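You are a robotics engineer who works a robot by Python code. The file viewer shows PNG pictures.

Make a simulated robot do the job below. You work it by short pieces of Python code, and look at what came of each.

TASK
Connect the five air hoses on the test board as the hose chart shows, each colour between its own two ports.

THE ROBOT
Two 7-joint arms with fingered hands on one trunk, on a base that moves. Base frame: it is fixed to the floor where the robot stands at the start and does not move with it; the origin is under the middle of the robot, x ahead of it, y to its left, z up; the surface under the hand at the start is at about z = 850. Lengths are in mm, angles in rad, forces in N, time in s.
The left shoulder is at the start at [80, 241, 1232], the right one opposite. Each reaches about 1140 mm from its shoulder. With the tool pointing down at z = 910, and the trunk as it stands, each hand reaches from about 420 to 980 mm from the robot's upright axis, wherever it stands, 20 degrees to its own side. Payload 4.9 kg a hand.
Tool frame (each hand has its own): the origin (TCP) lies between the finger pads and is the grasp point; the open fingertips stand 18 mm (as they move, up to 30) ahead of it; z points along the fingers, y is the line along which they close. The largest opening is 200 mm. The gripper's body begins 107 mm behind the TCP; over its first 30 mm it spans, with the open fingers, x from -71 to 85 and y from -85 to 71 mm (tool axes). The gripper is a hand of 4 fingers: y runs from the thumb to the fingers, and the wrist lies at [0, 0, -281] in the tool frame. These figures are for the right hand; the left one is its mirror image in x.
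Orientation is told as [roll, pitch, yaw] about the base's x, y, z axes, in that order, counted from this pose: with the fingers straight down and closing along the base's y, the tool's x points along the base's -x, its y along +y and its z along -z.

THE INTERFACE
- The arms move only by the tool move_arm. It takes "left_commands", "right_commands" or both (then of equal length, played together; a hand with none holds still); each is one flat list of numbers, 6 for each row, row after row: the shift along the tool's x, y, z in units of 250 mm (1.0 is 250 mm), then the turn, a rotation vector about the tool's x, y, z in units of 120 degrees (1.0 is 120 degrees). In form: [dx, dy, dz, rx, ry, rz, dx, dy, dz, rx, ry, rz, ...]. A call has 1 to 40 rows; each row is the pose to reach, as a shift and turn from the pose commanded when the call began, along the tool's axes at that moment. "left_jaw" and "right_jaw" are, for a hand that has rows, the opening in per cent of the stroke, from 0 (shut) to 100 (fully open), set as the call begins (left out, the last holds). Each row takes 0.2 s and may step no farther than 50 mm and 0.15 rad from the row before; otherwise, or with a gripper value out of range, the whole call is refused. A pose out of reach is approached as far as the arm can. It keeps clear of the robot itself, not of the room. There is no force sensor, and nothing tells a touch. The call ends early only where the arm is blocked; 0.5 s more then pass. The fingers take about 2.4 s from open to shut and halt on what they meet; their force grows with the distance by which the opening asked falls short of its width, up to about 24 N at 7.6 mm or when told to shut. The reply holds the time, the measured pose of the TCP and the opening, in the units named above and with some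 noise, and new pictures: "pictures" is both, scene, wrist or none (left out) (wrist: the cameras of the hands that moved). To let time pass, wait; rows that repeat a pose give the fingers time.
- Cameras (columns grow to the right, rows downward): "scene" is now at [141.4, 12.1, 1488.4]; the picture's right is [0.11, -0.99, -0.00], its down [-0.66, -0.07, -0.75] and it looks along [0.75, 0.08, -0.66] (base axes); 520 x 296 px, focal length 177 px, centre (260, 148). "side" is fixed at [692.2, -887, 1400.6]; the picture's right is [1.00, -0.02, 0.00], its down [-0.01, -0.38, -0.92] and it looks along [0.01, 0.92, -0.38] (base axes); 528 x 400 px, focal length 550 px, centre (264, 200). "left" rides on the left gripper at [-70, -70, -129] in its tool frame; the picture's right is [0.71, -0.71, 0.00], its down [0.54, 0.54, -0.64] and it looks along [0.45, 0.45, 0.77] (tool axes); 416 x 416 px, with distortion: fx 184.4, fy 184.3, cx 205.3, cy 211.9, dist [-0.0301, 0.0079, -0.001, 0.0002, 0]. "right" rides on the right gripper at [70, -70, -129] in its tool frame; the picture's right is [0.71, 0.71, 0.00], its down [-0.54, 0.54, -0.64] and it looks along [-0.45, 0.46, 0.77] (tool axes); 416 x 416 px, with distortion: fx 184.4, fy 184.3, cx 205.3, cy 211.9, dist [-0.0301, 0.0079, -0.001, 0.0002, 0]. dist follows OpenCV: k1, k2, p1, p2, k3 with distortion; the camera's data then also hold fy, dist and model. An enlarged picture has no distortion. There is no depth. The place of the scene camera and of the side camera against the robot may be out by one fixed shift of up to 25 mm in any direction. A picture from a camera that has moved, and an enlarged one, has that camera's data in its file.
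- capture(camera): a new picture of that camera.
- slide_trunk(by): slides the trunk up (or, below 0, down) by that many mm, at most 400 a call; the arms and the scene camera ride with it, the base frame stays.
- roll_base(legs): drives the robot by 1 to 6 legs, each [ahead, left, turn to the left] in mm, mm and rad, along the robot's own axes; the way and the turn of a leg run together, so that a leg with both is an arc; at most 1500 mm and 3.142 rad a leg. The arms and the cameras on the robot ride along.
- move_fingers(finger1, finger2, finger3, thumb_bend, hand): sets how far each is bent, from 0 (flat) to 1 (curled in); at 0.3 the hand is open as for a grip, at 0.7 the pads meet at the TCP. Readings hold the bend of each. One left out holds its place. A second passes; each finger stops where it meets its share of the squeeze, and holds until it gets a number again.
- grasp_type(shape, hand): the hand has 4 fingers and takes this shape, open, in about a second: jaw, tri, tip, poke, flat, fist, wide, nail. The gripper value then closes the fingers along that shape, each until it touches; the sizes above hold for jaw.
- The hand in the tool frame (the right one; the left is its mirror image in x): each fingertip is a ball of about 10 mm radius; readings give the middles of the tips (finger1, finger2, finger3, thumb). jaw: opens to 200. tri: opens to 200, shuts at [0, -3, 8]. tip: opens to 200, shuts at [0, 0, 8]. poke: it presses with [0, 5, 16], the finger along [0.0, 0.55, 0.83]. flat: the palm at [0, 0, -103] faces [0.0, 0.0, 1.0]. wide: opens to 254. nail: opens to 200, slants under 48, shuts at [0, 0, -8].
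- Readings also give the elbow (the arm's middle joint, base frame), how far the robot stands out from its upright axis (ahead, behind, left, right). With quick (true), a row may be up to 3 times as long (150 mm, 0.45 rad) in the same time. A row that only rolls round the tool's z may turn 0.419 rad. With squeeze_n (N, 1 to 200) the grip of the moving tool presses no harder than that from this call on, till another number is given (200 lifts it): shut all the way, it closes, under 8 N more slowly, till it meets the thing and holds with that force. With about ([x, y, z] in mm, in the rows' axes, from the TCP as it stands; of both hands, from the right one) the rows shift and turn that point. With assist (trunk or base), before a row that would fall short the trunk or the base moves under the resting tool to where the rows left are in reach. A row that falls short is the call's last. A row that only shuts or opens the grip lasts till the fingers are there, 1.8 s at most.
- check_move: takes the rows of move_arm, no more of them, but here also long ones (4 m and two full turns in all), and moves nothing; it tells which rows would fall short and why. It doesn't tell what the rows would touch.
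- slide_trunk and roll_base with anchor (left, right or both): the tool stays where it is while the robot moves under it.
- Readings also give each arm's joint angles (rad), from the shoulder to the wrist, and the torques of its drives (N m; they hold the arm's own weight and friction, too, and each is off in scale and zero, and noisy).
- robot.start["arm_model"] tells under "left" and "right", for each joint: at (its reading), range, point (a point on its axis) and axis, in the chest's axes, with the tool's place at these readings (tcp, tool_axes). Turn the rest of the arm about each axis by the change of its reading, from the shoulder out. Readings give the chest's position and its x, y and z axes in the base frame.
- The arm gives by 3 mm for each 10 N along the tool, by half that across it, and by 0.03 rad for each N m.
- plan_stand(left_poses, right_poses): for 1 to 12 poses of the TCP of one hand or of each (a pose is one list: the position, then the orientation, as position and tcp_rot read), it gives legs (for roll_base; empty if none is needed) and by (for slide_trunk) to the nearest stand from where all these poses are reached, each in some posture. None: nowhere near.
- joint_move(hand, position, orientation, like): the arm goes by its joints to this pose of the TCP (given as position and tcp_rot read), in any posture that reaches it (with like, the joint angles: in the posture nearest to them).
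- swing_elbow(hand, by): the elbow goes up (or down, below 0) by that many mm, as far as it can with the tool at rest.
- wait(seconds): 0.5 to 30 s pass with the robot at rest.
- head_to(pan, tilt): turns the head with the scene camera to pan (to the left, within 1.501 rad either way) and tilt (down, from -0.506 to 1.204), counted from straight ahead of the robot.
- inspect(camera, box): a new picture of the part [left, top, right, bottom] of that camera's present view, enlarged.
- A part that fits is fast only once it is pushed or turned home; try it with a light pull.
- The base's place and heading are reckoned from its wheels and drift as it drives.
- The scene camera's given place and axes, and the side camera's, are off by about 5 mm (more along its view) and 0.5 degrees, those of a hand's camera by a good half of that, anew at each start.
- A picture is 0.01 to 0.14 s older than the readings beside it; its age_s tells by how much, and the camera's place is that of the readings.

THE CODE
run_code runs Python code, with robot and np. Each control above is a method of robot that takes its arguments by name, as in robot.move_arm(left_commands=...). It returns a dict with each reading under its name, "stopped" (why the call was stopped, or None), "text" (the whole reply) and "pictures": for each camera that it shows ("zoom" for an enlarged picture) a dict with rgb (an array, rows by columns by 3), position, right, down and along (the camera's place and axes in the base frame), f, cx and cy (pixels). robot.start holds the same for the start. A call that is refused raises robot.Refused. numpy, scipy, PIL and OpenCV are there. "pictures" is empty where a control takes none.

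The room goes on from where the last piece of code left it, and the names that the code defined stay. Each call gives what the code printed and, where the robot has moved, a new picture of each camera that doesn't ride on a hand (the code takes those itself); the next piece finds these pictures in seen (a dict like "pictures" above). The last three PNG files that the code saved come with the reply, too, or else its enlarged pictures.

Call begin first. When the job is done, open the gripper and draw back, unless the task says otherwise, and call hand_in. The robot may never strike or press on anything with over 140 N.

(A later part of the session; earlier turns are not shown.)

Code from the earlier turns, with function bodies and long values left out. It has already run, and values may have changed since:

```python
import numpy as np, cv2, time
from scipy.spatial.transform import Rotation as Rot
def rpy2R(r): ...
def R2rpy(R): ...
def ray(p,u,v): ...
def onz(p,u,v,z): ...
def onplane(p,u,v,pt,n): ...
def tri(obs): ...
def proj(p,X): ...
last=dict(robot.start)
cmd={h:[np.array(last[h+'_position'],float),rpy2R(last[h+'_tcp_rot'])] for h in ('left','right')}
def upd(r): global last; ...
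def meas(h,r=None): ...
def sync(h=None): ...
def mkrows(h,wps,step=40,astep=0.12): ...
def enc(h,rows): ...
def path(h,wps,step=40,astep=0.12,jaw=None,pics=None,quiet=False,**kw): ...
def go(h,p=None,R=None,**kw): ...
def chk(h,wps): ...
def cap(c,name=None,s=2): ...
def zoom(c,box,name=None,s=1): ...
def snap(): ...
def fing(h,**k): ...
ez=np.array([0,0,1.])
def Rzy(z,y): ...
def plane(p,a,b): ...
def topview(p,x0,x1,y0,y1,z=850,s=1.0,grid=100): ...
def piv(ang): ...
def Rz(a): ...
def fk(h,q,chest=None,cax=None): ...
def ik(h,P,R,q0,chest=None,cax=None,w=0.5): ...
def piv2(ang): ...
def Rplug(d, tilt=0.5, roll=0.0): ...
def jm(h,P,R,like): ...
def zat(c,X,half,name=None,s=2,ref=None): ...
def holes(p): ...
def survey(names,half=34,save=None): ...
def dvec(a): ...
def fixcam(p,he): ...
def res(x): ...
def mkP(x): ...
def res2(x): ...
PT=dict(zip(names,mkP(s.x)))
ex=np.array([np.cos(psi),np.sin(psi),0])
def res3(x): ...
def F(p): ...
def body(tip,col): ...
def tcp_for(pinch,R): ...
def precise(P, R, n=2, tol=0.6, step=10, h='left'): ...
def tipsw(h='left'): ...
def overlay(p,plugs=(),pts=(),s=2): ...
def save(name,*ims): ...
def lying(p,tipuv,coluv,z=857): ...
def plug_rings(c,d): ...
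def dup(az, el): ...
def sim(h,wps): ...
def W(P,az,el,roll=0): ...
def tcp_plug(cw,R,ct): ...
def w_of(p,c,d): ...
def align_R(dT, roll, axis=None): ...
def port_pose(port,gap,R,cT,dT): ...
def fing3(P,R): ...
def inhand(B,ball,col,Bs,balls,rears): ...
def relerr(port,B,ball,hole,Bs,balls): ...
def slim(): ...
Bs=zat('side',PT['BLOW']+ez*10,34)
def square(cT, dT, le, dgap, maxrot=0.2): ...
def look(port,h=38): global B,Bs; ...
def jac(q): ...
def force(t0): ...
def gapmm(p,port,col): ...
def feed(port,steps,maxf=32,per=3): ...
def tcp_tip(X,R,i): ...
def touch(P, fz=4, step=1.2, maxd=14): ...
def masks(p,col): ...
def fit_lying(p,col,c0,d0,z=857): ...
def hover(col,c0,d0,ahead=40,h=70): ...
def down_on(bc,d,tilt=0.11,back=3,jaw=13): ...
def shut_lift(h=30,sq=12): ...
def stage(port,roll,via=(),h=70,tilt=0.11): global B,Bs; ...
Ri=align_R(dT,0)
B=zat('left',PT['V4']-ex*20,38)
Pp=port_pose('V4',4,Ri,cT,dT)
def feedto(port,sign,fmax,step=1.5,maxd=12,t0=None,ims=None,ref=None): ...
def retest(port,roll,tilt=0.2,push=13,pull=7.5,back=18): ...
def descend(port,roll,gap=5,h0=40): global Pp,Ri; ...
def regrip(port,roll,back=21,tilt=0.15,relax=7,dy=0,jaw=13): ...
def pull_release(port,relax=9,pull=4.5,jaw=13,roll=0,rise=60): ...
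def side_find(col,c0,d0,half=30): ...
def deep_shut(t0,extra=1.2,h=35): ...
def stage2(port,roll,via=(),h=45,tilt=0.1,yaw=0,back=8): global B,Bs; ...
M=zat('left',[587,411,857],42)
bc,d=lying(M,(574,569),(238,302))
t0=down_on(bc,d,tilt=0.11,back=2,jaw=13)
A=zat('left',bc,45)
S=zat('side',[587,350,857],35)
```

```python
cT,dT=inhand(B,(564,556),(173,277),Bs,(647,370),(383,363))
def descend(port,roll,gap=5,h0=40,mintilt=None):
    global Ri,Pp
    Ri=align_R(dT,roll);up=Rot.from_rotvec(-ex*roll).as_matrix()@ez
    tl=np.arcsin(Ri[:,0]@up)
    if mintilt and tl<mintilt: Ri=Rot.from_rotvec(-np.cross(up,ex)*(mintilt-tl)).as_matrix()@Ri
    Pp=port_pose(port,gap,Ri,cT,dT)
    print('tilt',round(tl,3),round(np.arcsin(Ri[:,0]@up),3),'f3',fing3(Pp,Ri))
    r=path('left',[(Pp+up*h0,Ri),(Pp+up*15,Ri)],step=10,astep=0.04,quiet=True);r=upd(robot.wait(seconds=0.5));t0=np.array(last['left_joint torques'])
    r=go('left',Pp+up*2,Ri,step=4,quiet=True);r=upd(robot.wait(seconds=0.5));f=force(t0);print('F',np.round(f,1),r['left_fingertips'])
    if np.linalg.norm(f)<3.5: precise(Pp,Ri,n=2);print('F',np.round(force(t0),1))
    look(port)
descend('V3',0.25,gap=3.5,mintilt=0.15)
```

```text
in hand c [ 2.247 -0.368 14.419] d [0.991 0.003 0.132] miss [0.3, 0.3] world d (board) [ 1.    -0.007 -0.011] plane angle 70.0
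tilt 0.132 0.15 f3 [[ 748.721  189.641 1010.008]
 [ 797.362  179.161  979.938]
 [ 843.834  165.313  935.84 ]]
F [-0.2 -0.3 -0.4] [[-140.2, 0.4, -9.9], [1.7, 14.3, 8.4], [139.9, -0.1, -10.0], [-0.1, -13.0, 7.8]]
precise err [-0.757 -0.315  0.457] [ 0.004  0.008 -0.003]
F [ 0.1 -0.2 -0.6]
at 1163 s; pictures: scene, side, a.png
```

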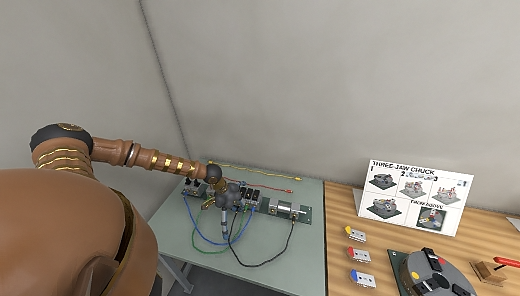

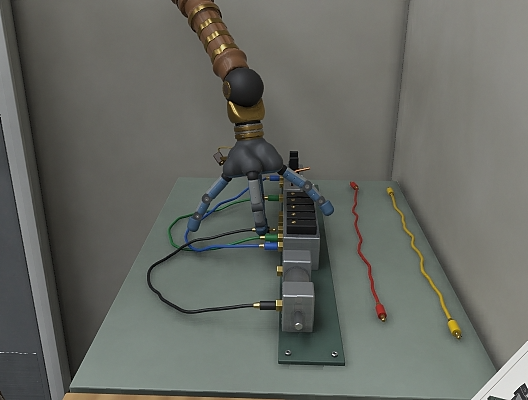

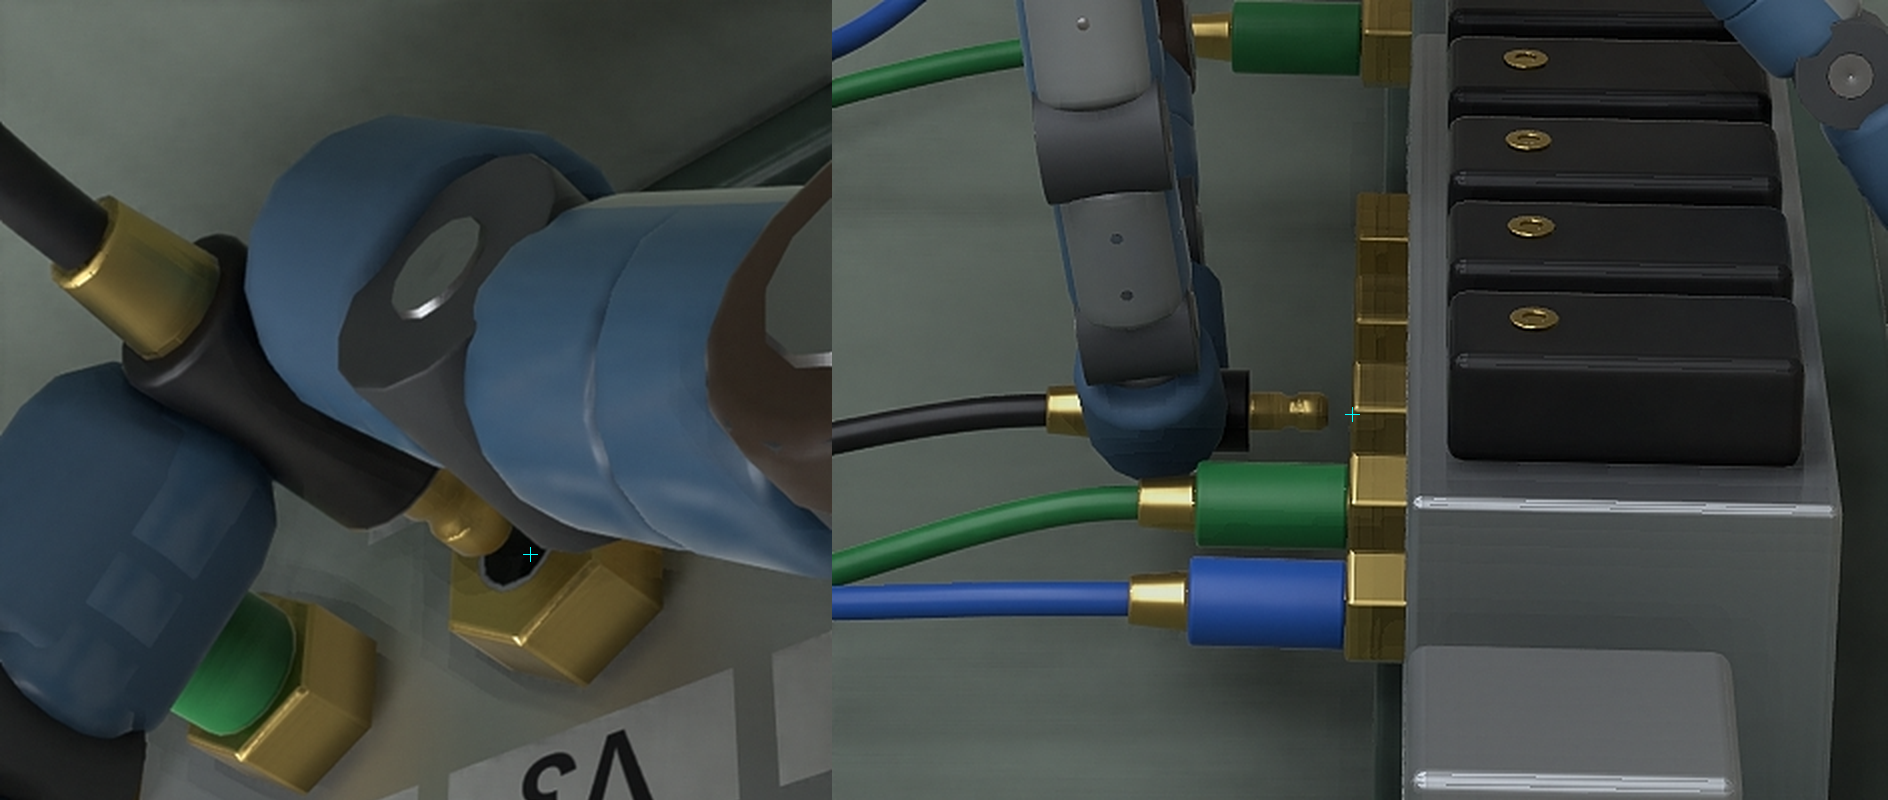

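```python
le,gap=relerr('V3',B,(476,521),(515,555),Bs,(1309-832,411))
square(cT,dT,le,gap-1.5)
feed('V3',[3,6,9,12,14,16],maxf=9)
```

```text
hole [740.833 159.308 893.394] [0.6, 0.6] ball [733.578 160.672 893.474] [0.1, 0.1] ball-hole lateral (y,z) [0.972 0.111] gap 4.0
turn 0.009
3 moved [ 3.  -0.5 -1. ] F [-0.   0.   0.2] [0.4, 6.5, 3.6] [0.7, -7.1, 3.7]
6 moved [ 5.8 -0.6 -0.7] F [-0. -0.  1.] [0.4, 6.5, 3.6] [0.7, -7.1, 3.7]
9 moved [ 7.2  0.2 -1. ] F [-0.   0.2  0.9] [0.4, 6.5, 3.6] [0.7, -7.1, 3.7]
12 moved [11.8 -0.2 -1.2] F [-0.1  0.3  1.3] [0.4, 6.5, 3.6] [0.7, -7.1, 3.7]
14 moved [13.1  0.9  0.3] F [-0.1  0.1  0.8] [0.4, 6.5, 3.6] [0.7, -7.1, 3.7]
16 moved [15.   1.5  0.3] F [-0.2  0.2  1.4] [0.4, 6.5, 3.6] [0.7, -7.1, 3.7]
at 1172 s; pictures: scene, side, b.png, a.png
```

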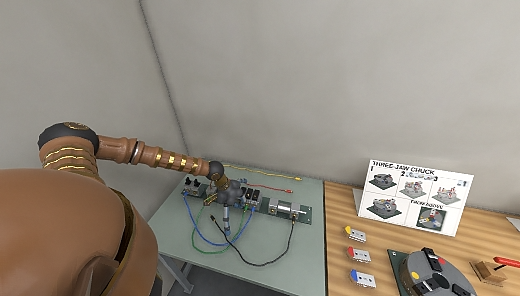

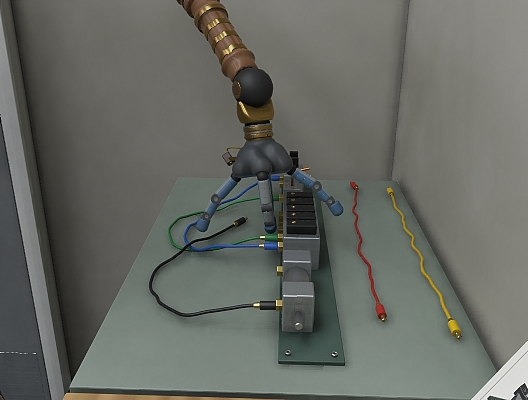

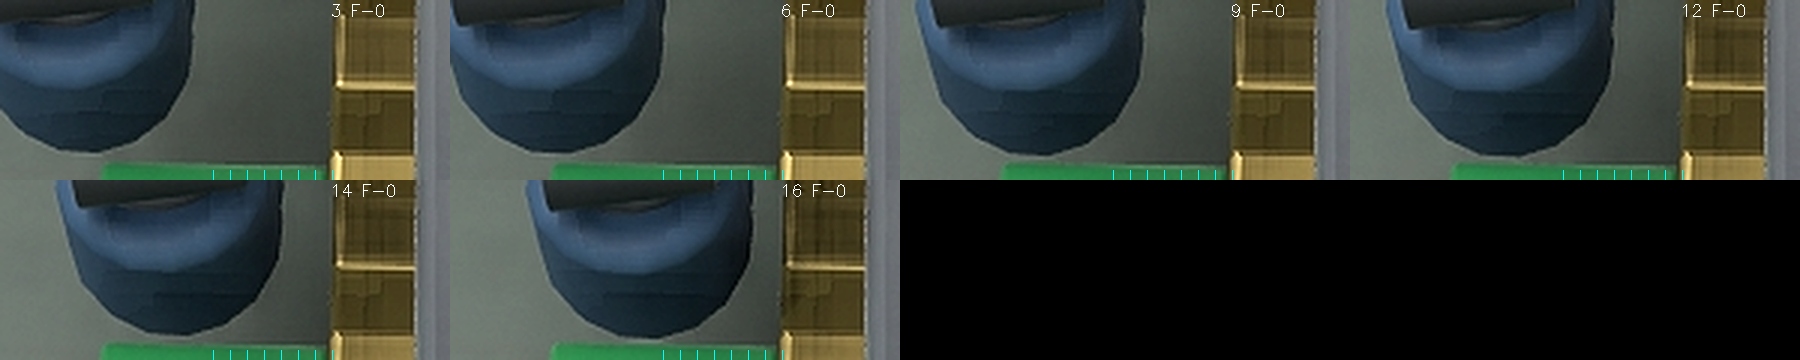

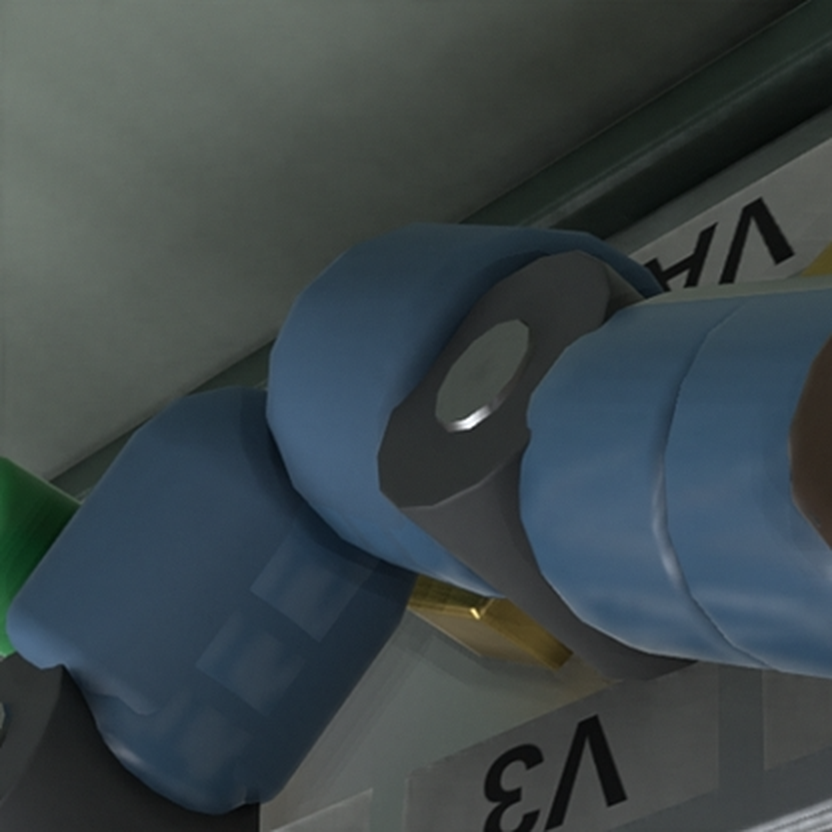

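```python
r=go('left',cmd['left'][0]-ex*8,step=4,quiet=True)
r=go('left',cmd['left'][0]-cmd['left'][1][:,2]*90,step=12,quiet=True)
r=path('left',[W([660,290,1030],0.7,0.1)],step=25,jaw=13);r=upd(robot.wait(seconds=1))
ref=cap('left');save('c.png',overlay(ref),topview(F(ref),480,800,120,440,857,2.6,20))
```

```text
left at [ 661.4  290.  1028.8] rpy [ 0.003  0.097 -2.503] err [ 1.4  0.  -1.2] 0.004 w 25.9 t 1177.4
at 1178 s; pictures: scene, side, c.png
```

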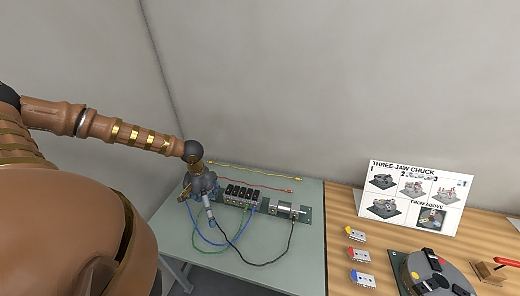

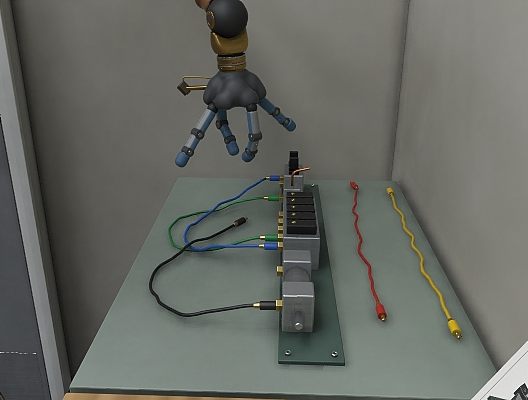

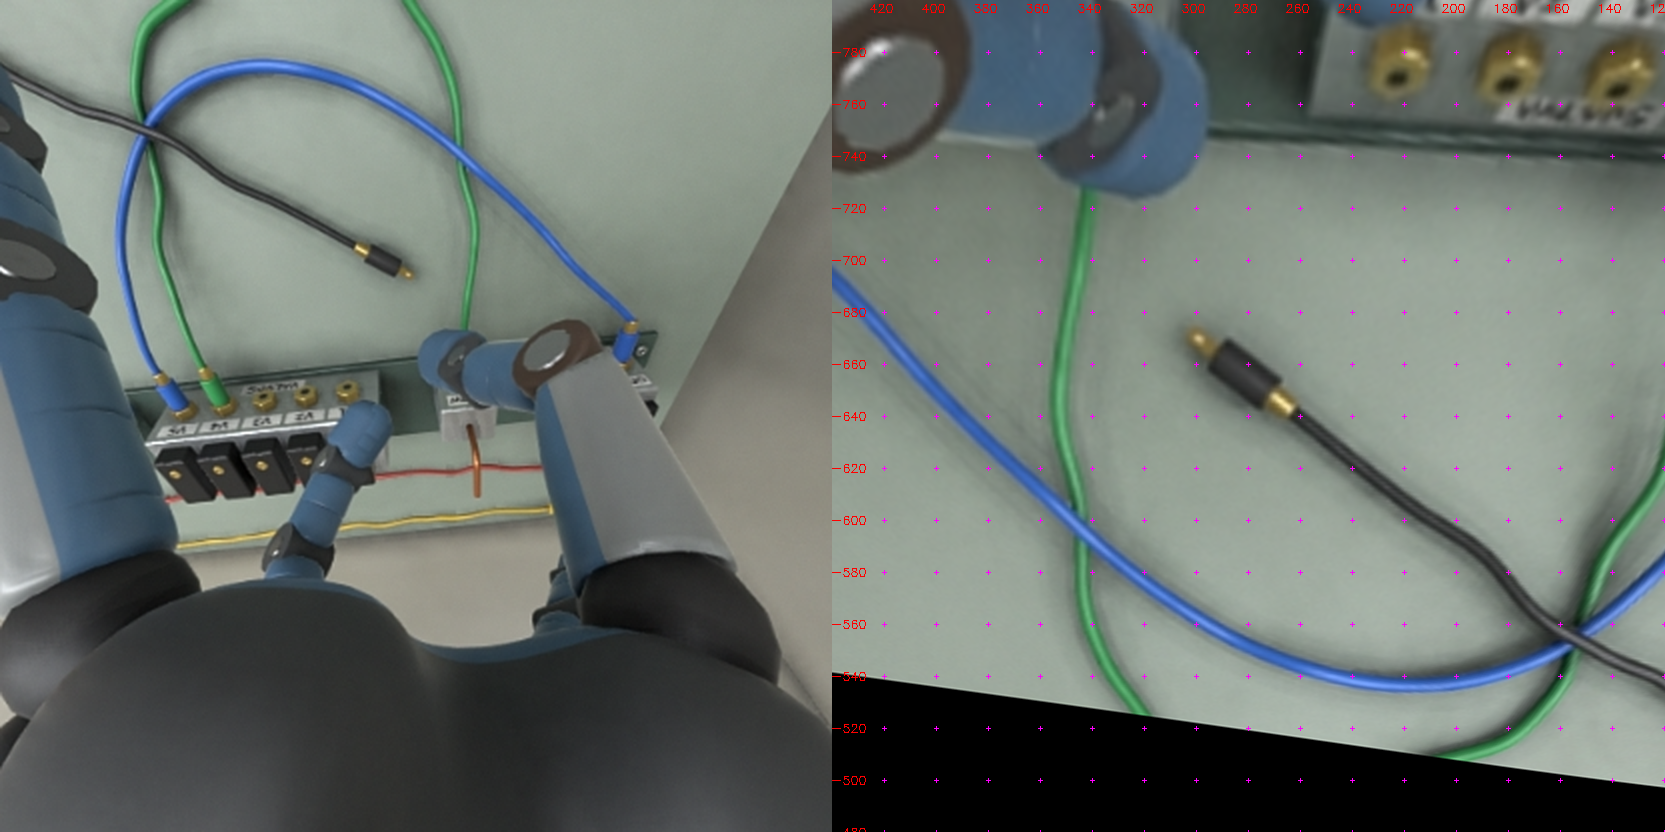

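```python
r=path('left',[W([662,295,965],0.94,0.1)],step=20);r=upd(robot.wait(seconds=0.5));print(r['left_joint angles'])
M=zat('left',[657,282,857],42);save('a.png',overlay(M))
```

```text
left at [664.  295.5 964.2] rpy [-0.002  0.098 -2.266] err [ 2.   0.5 -0.8] 0.005 w 25.9 t 1179.7
[1.466, 1.758, -2.208, 2.159, 1.244, -0.972, 0.368]
at 1180 s; pictures: scene, side, a.png
```

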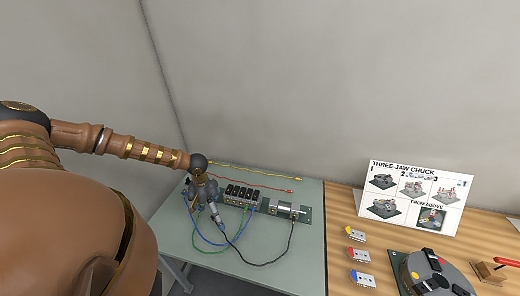

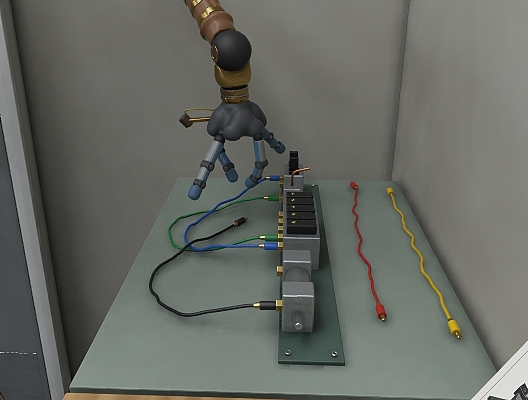

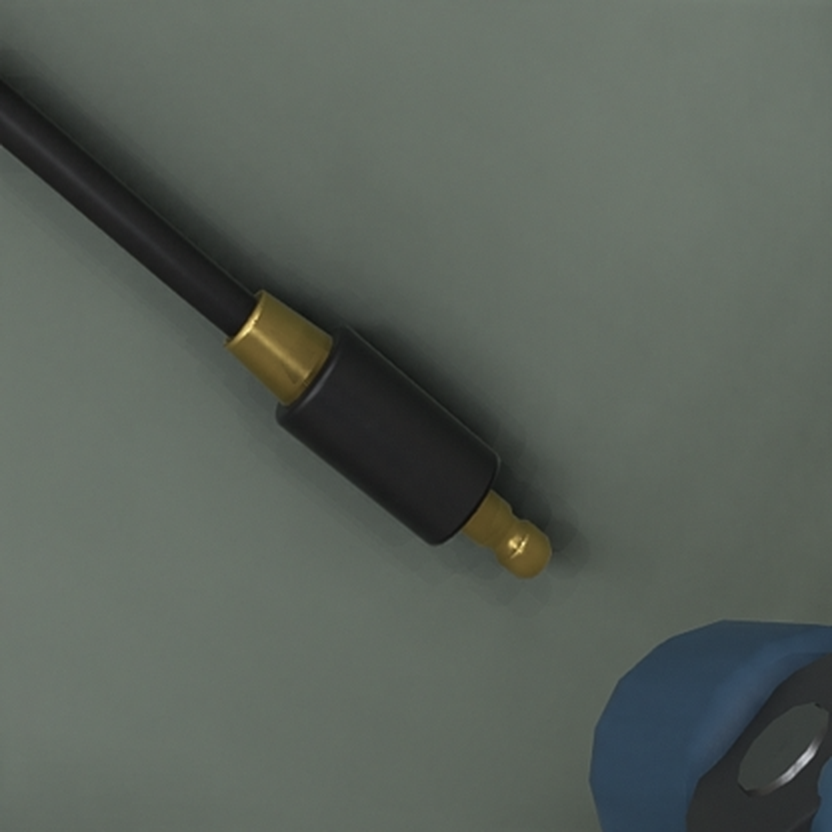

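```python
bc,d=lying(M,(524,550),(245,319))
t0=down_on(bc,d,tilt=0.085,back=2,jaw=13);print(last['left_fingertips'])
r=go('left',cmd['left'][0]-ez*1.2,quiet=True);print('press',np.round(force(t0),1),np.round(tipsw()[:,2],1))
r=go('left',jaw=0,squeeze_n=10,quiet=True);print('shut',r['left_fingertips'],np.round(force(t0),1),np.round(tipsw()[:,2],1))
r=upd(robot.wait(seconds=0.5));print('wait',r['left_fingertips'],np.round(force(t0),1),np.round(tipsw()[:,2],1))
r=go('left',cmd['left'][0]+ez*20,step=8,quiet=True);print('lift',r['left_fingertips'],r['left_gripper_width'])
A=zat('left',meas('left')[0],45)
r=fing('left',finger1=0.0,finger3=0.0);r=upd(robot.wait(seconds=1));print(r['left_fingertips'])
A2=zat('left',meas('left')[0],45);save('a.png',overlay(A),overlay(A2))
```

```text
centre [657.015 280.878 857.   ] d [0.613 0.79  0.   ] len 46.8
precise err [ 1.128 -2.262 -0.571] [-0.004  0.005 -0.006]
touch after 4.8 F [ 0.4 -0.7 -3.4] lag 1.2 tips z [870.4 861.1 893.  860.3]
[[-146.0, -1.1, -13.2], [0.8, 22.0, 7.4], [146.1, -0.1, -13.3], [-0.6, -23.5, 8.2]]
press [  1.6  -1.1 -10.5] [868.9 861.  893.2 860.3]
shut [[-146.0, 0.1, -12.6], [0.5, 16.1, 7.0], [146.1, -0.1, -13.3], [-0.2, -15.4, 8.0]] [ 1.  -0.8 -8.6] [871.4 863.4 895.2 862.5]
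wait [[-139.4, 0.7, -7.9], [0.0, 14.7, 8.0], [137.9, 0.0, -7.1], [0.3, -13.0, 8.0]] [ 0.1 -0.5 -8. ] [867.3 862.4 888.4 862.5]
lift [[-118.0, -0.7, 4.7], [0.0, 14.7, 8.0], [116.8, 0.2, 6.2], [0.3, -13.0, 8.0]] 8.7
{'finger1': 0.0, 'finger3': 0.0} [[-127.8, 0.4, -0.6], [0.0, 14.7, 8.0], [126.3, 0.1, -0.2], [0.3, -13.0, 8.0]] [0.18, 0.68, 0.19, 0.68] 114.5
[[-128.0, -0.3, -0.7], [0.0, 14.7, 8.0], [126.3, 0.1, -0.2], [0.3, -13.0, 8.0]]
at 1195 s; pictures: scene, side, a.png
```

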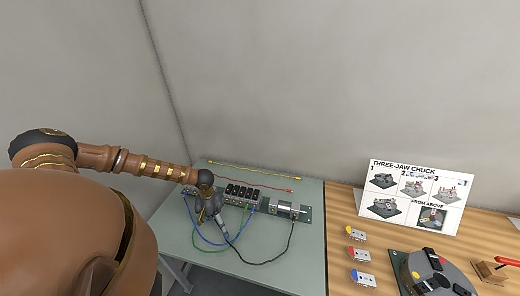

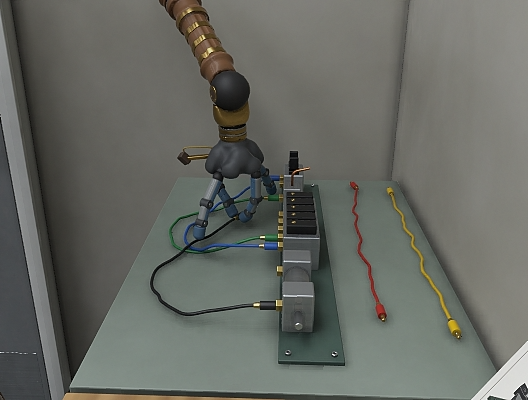

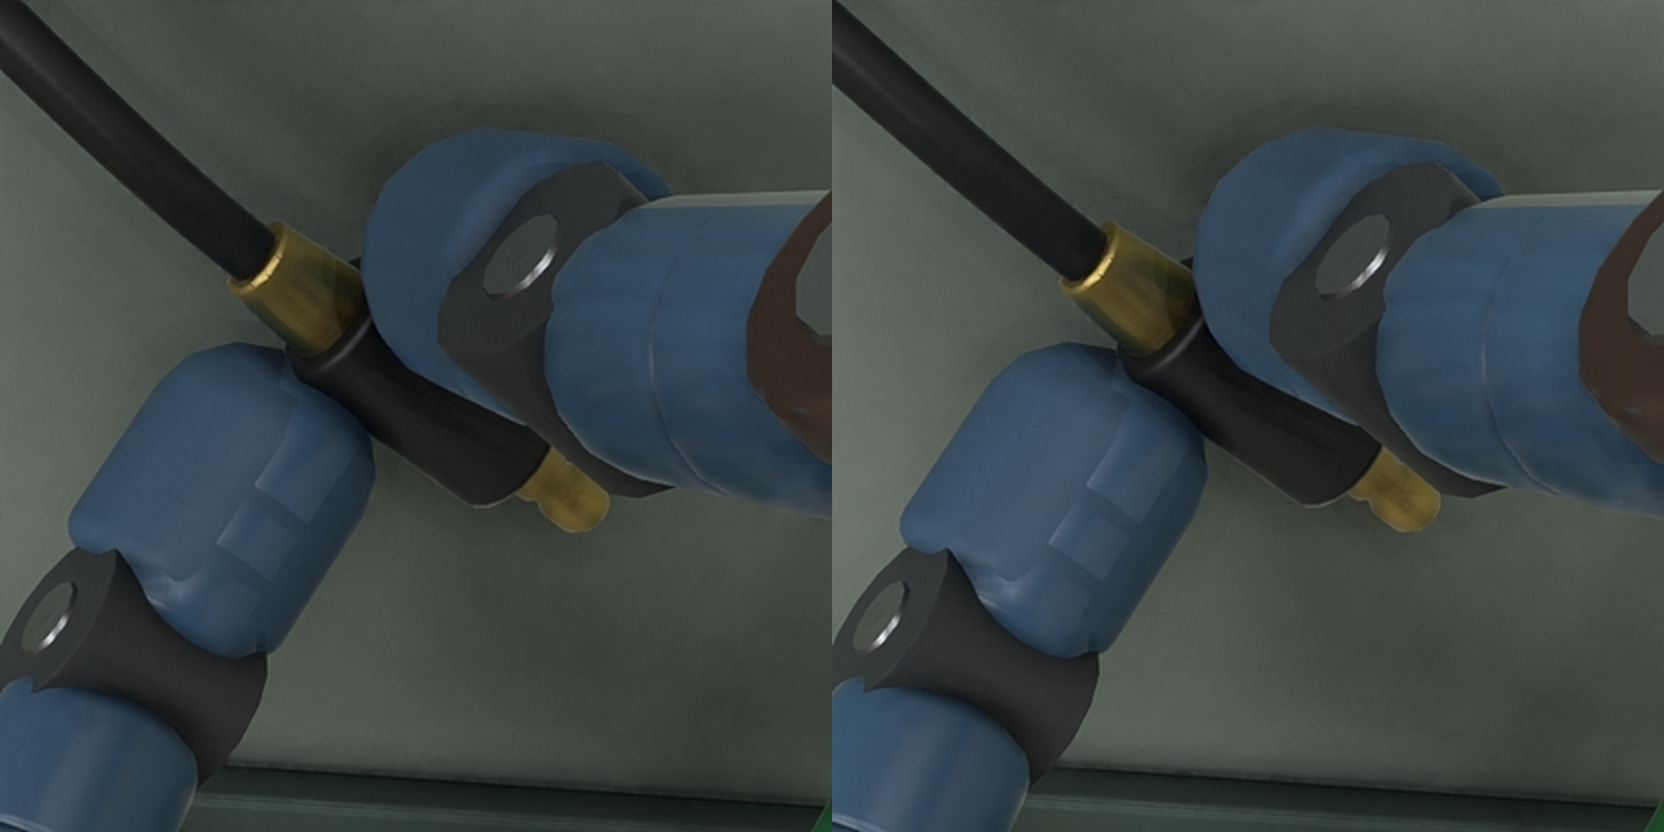

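```python
r=fing('left',finger1=0.0,finger3=0.0);print(r['text'][:900])
```

```text
{'finger1': 0.0, 'finger3': 0.0} [[-136.5, 0.4, -7.9], [0.0, 14.7, 8.0], [134.7, -0.2, -5.9], [0.3, -13.0, 8.0]] [0.12, 0.68, 0.13, 0.68] 123.5
clock: 1195.8
left_position: [655.5, 277.3, 885.4]
left_tcp_rot: [-0.002, 0.081, -2.237]
left_gripper_width: 123.5
left_shape: fingers
left_bend: [0.12, 0.68, 0.13, 0.68]
left_fingertips: [[-136.5, 0.4, -7.9], [0.0, 14.7, 8.0], [134.7, -0.2, -5.9], [0.3, -13.0, 8.0]]
left_joint angles: [1.433, 1.599, -2.276, 2.082, 1.114, -0.986, 0.44]
left_joint torques: [2.61, 30.19, 11.59, 2.41, 0.13, 0.14, 0.02]
left_elbow: [443.3, 529.8, 1413.7]
right_position: [125.6, -1004.6, 1200.1]
right_tcp_rot: [0.187, 0.187, -0.786]
right_gripper_width: 7.1
right_shape: jaw
right_bend: [0.7, 0.7, 0.7, 0.68]
right_fingertips: [[11.8, 0.0, 7.1], [0.6, 9.9, 6.9], [-8.8, -0.4, 8.1], [0.2, -12.4, 6.0]]
right_joint angles: [1.808, 1.688, -1.646, 1.223, 1.876, -1.74, -1.646]
right_joint torques: [-2.77, 40.09, 16.2, 0.35, 0.43, -0.35, 0.28]
right_elbow: [-107.6, -728.3, 1480.2]
trunk travel left (down, up): [-449.0,
at 1196 s; pictures: scene, side
```

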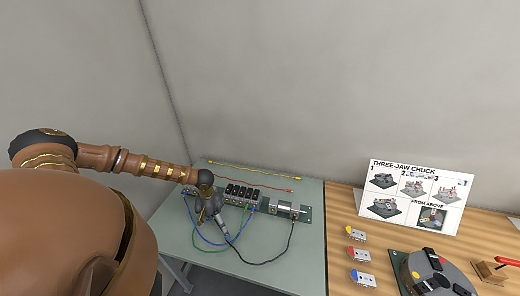

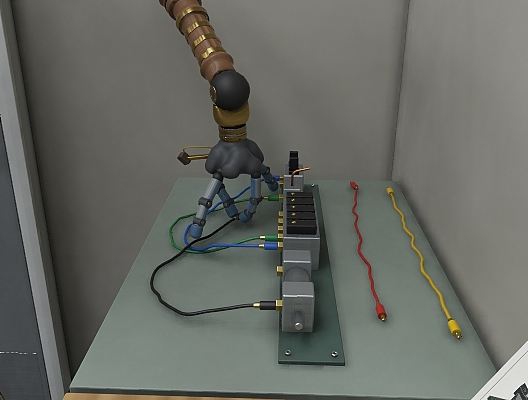

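```python
r=fing('left',finger1=0.0,finger3=0.0)
stage2('V3',0.25,via=[W([650,275,975],0.94,0.09),W([650,230,990],0.2,0.1,0.15),W([680,190,985],-0.06,0.12,0.25)],h=50,tilt=0.12,back=8)
```

```text
{'finger1': 0.0, 'finger3': 0.0} [[-139.4, -0.4, -10.6], [0.0, 14.7, 8.0], [139.9, -0.5, -10.2], [0.3, -13.0, 8.0]] [0.1, 0.68, 0.04, 0.68] 125.9
left at [703.3 178.5 952.3] rpy [0.249 0.109 3.108] err [ 0.339  0.568 -0.363] 0.008 w 125.6 t 1201.6
[[-139.4, -0.4, -10.6], [0.0, 14.7, 8.0], [139.9, -0.5, -10.2], [0.3, -13.0, 8.0]] [1.381, 1.696, -2.208, 2.079, 1.426, -0.686, -0.648]
at 1202 s; pictures: scene, side, a.png
```

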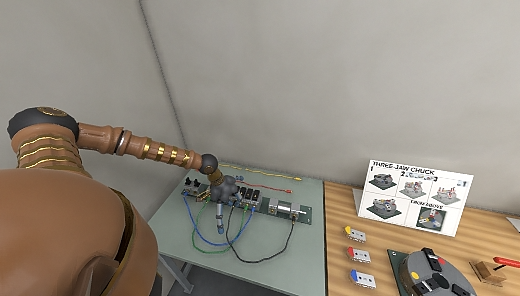

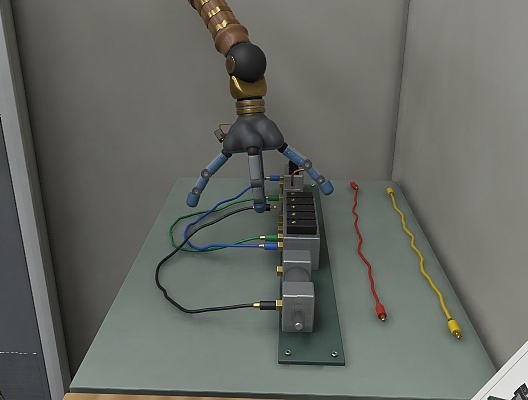

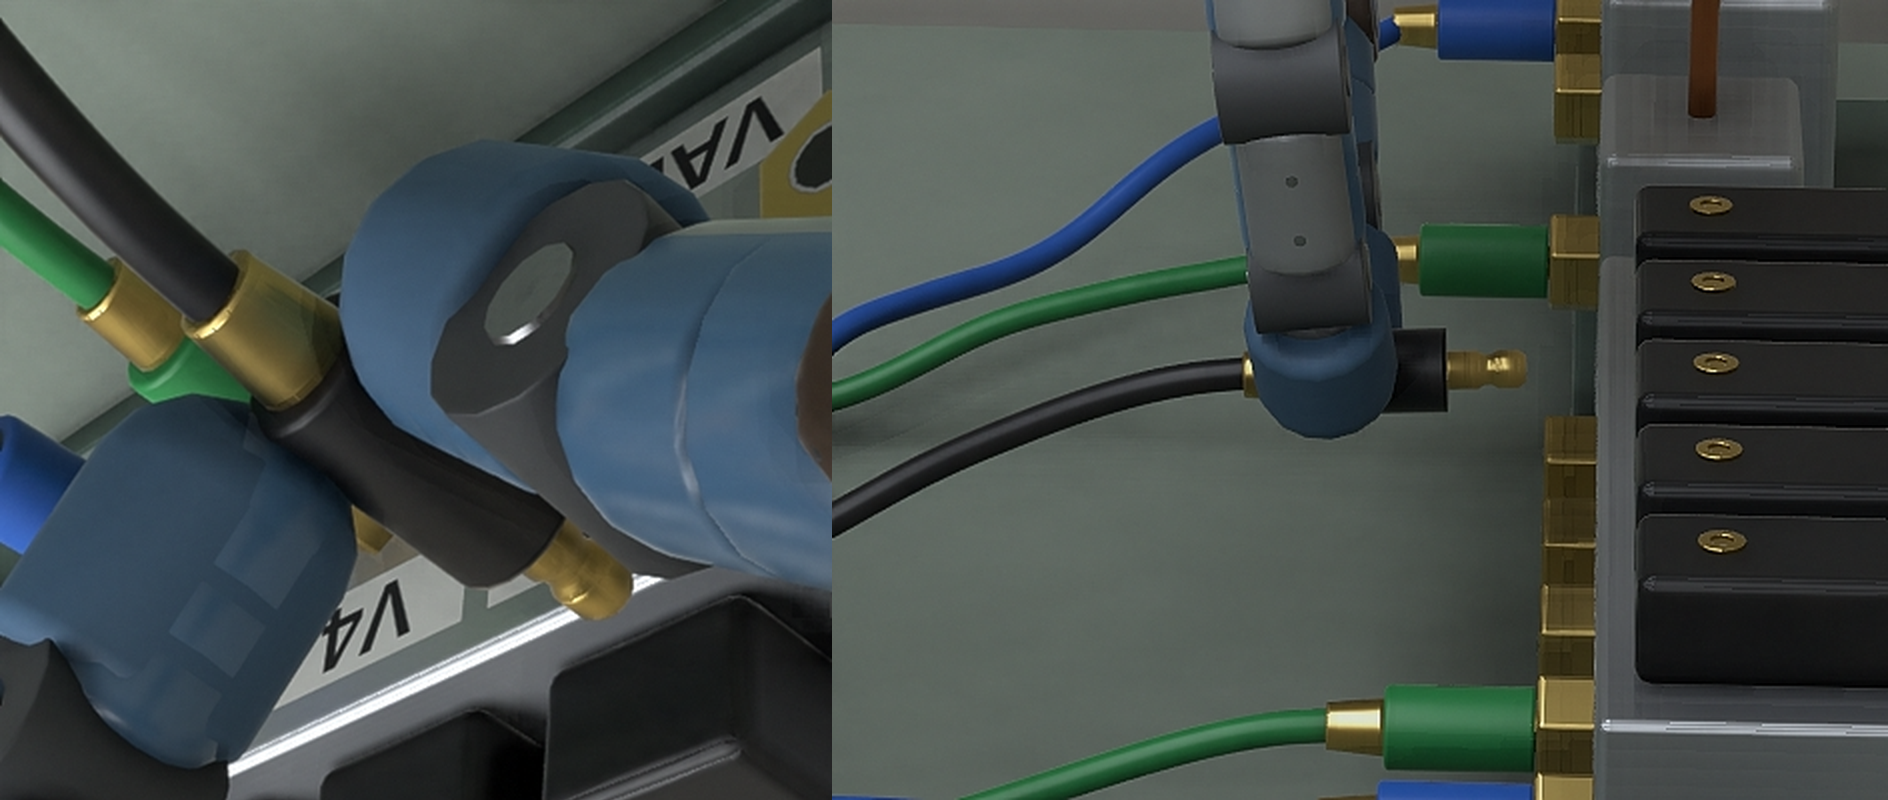

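```python
PT['V3']=np.array([741.0,159.5,893.2])
cT,dT=inhand(B,(600,587),(214,295),Bs,(676,369),(413,374))
descend('V3',0.25,gap=3,h0=30,mintilt=0.135)
```

```text
in hand c [ 7.406 -0.623 15.381] d [0.997 0.004 0.078] miss [0.0, 0.0] world d (board) [0.999 0.003 0.034] plane angle 71.0
tilt 0.078 0.135 f3 [[ 745.618  188.386 1008.944]
 [ 793.78   177.781  978.155]
 [ 839.555  164.265  933.462]]
F [-0.3 -0.3 -0.4] [[-139.4, -0.4, -10.6], [0.0, 14.7, 8.0], [139.9, -0.5, -10.2], [0.3, -13.0, 8.0]]
precise err [ 0.34  -0.372  0.313] [ 0.002  0.005 -0.004]
F [-0.6 -0.2 -0. ]
at 1207 s; pictures: scene, side, a.png
```

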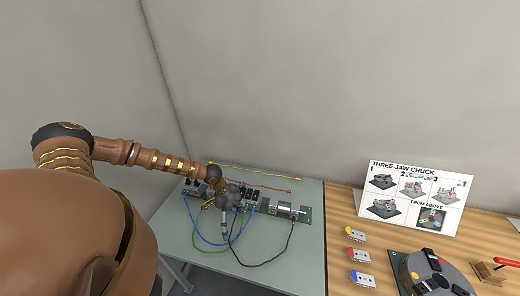

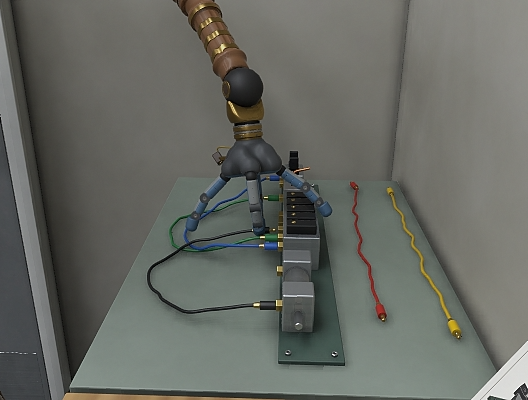

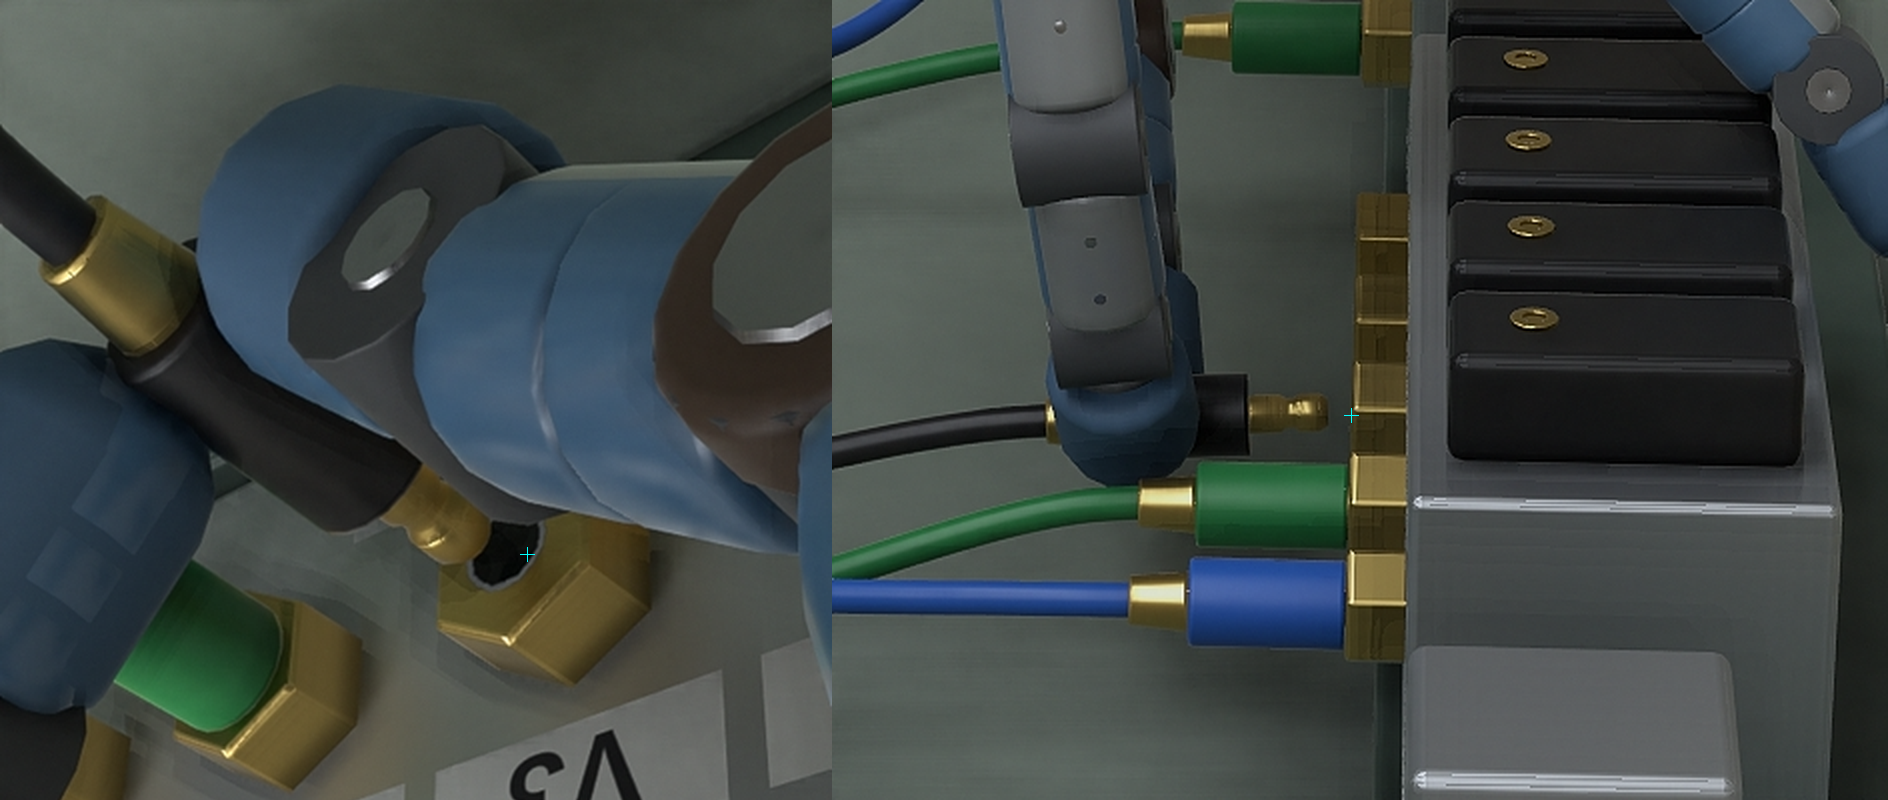

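```python
le,gap=relerr('V3',B,(456,532),(506,553),Bs,(1309-832,412))
square(cT,dT,le,gap-0.5,maxrot=0.025)
feed('V3',[2.5,5,8,11,13],maxf=8.5)
```

```text
hole [740.466 158.233 893.614] [1.0, 1.0] ball [733.207 157.981 894.346] [0.4, 0.4] ball-hole lateral (y,z) [-0.434  0.894] gap 3.9
turn 0.051
2.5 moved [ 2.9 -1.8 -0.7] F [-0.1 -0.   0.2] [0.0, 14.7, 8.0] [0.3, -13.0, 8.0]
5 moved [ 2.6 -2.6  0.2] F [ 2.  -0.3  1.4] [0.0, 14.7, 8.0] [0.3, -13.0, 8.0]
8 moved [ 5.5 -2.1 -0.8] F [ 4.7 -1.   1.1] [0.0, 14.7, 8.0] [0.3, -13.0, 8.0]
11 moved [ 7.1 -1.4  0.6] F [ 4.6 -1.2  2.1] [-0.3, 14.1, 8.3] [0.3, -13.0, 8.0]
13 moved [8.5 0.7 0.1] F [ 6.8 -0.9  1.5] [-2.2, 14.2, 7.9] [0.3, -13.0, 8.0]
at 1215 s; pictures: scene, side, b.png, a.png
```

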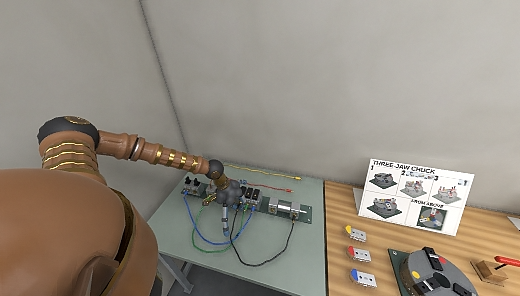

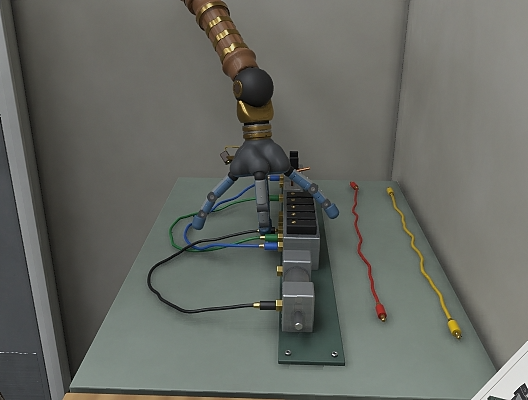

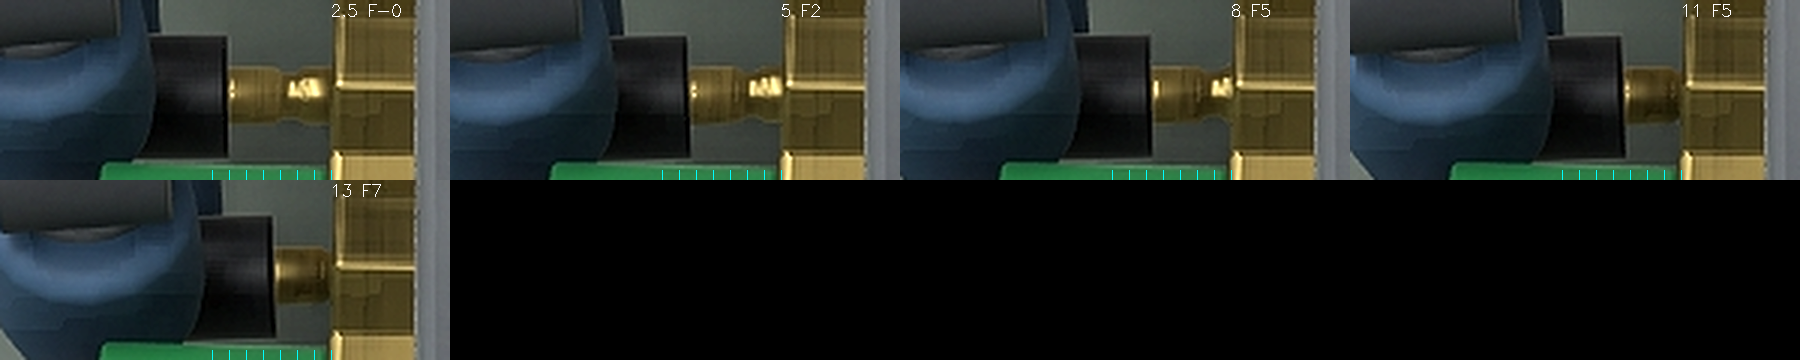

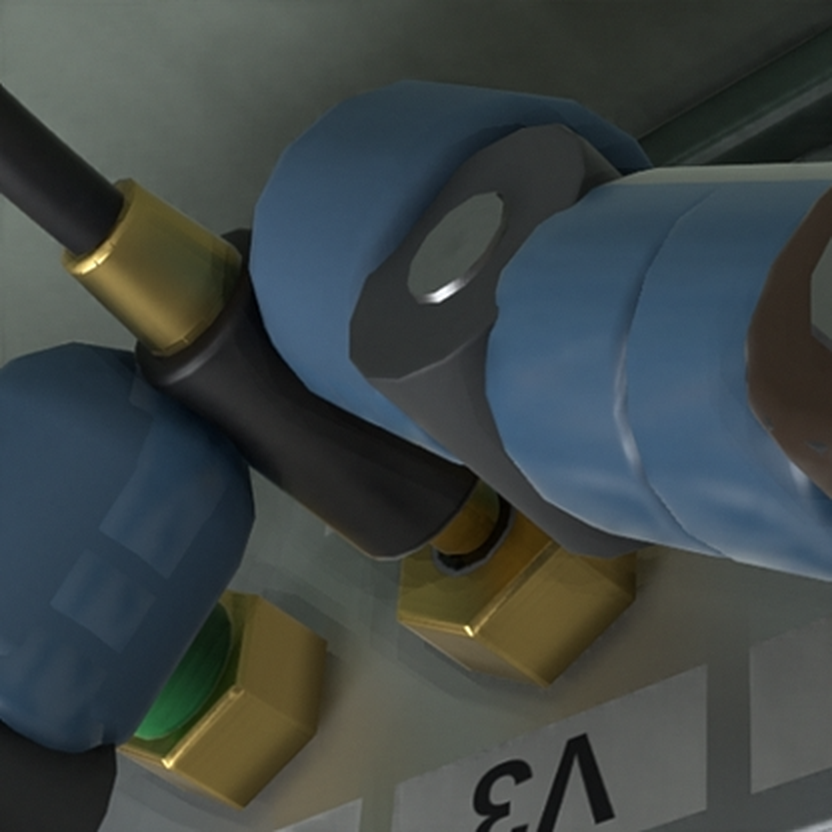

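```python
feed('V3',[1.5,3],maxf=4)
regrip('V3',0.27,back=21,tilt=0.16,relax=5,jaw=11,dy=-0.7)
feed('V3',[3,6,8,10,12,14,16],maxf=19)
```

```text
1.5 moved [ 1.5 -1.2  0.3] F [ 1.4 -1.2 -0.6] [-2.2, 14.2, 7.9] [0.3, -13.0, 8.0]
3 moved [ 3.8 -2.8 -0.6] F [ 2.8 -1.2 -0.8] [-3.0, 13.4, 8.1] [0.3, -13.0, 8.0]
precise err [-0.508  0.48  -1.163] [ 0.004  0.006 -0.001]
{'finger1': 0.0, 'finger3': 0.0} [[-140.1, -0.4, -9.8], [-0.6, 13.8, 7.6], [140.2, 0.2, -10.2], [-0.5, -13.2, 7.6]] [0.04, 0.69, 0.0, 0.68] 126.3
3 moved [ 1.9  1.7 -0.9] F [ 6.3 -1.8  0.2] [-0.6, 13.8, 7.6] [-0.5, -13.2, 7.6]
6 moved [ 3.1  1.4 -1.1] F [10.5 -2.9 -0.6] [-1.0, 13.5, 7.1] [-0.2, -14.2, 6.4]
8 moved [ 4.1  1.5 -1.7] F [11.8 -2.3  1.1] [-1.3, 13.1, 7.1] [-0.2, -14.2, 6.4]
10 moved [ 5.3  1.3 -1.2] F [14.4 -2.6  1.4] [-1.9, 12.6, 6.9] [0.4, -14.0, 8.0]
12 moved [ 7.8  1.5 -1.6] F [15.7 -2.1  1. ] [-4.0, 12.4, 6.7] [0.4, -14.0, 8.0]
14 moved [10.2  1.2 -1.6] F [13.4  0.1  2.1] [-5.5, 13.2, 6.1] [0.4, -14.0, 8.0]
16 moved [11.5  0.9 -3.2] F [15.2 -1.   1.7] [-4.6, 11.9, 5.7] [0.4, -14.0, 8.0]
at 1235 s; pictures: scene, side, c.png, b.png, a.png
```

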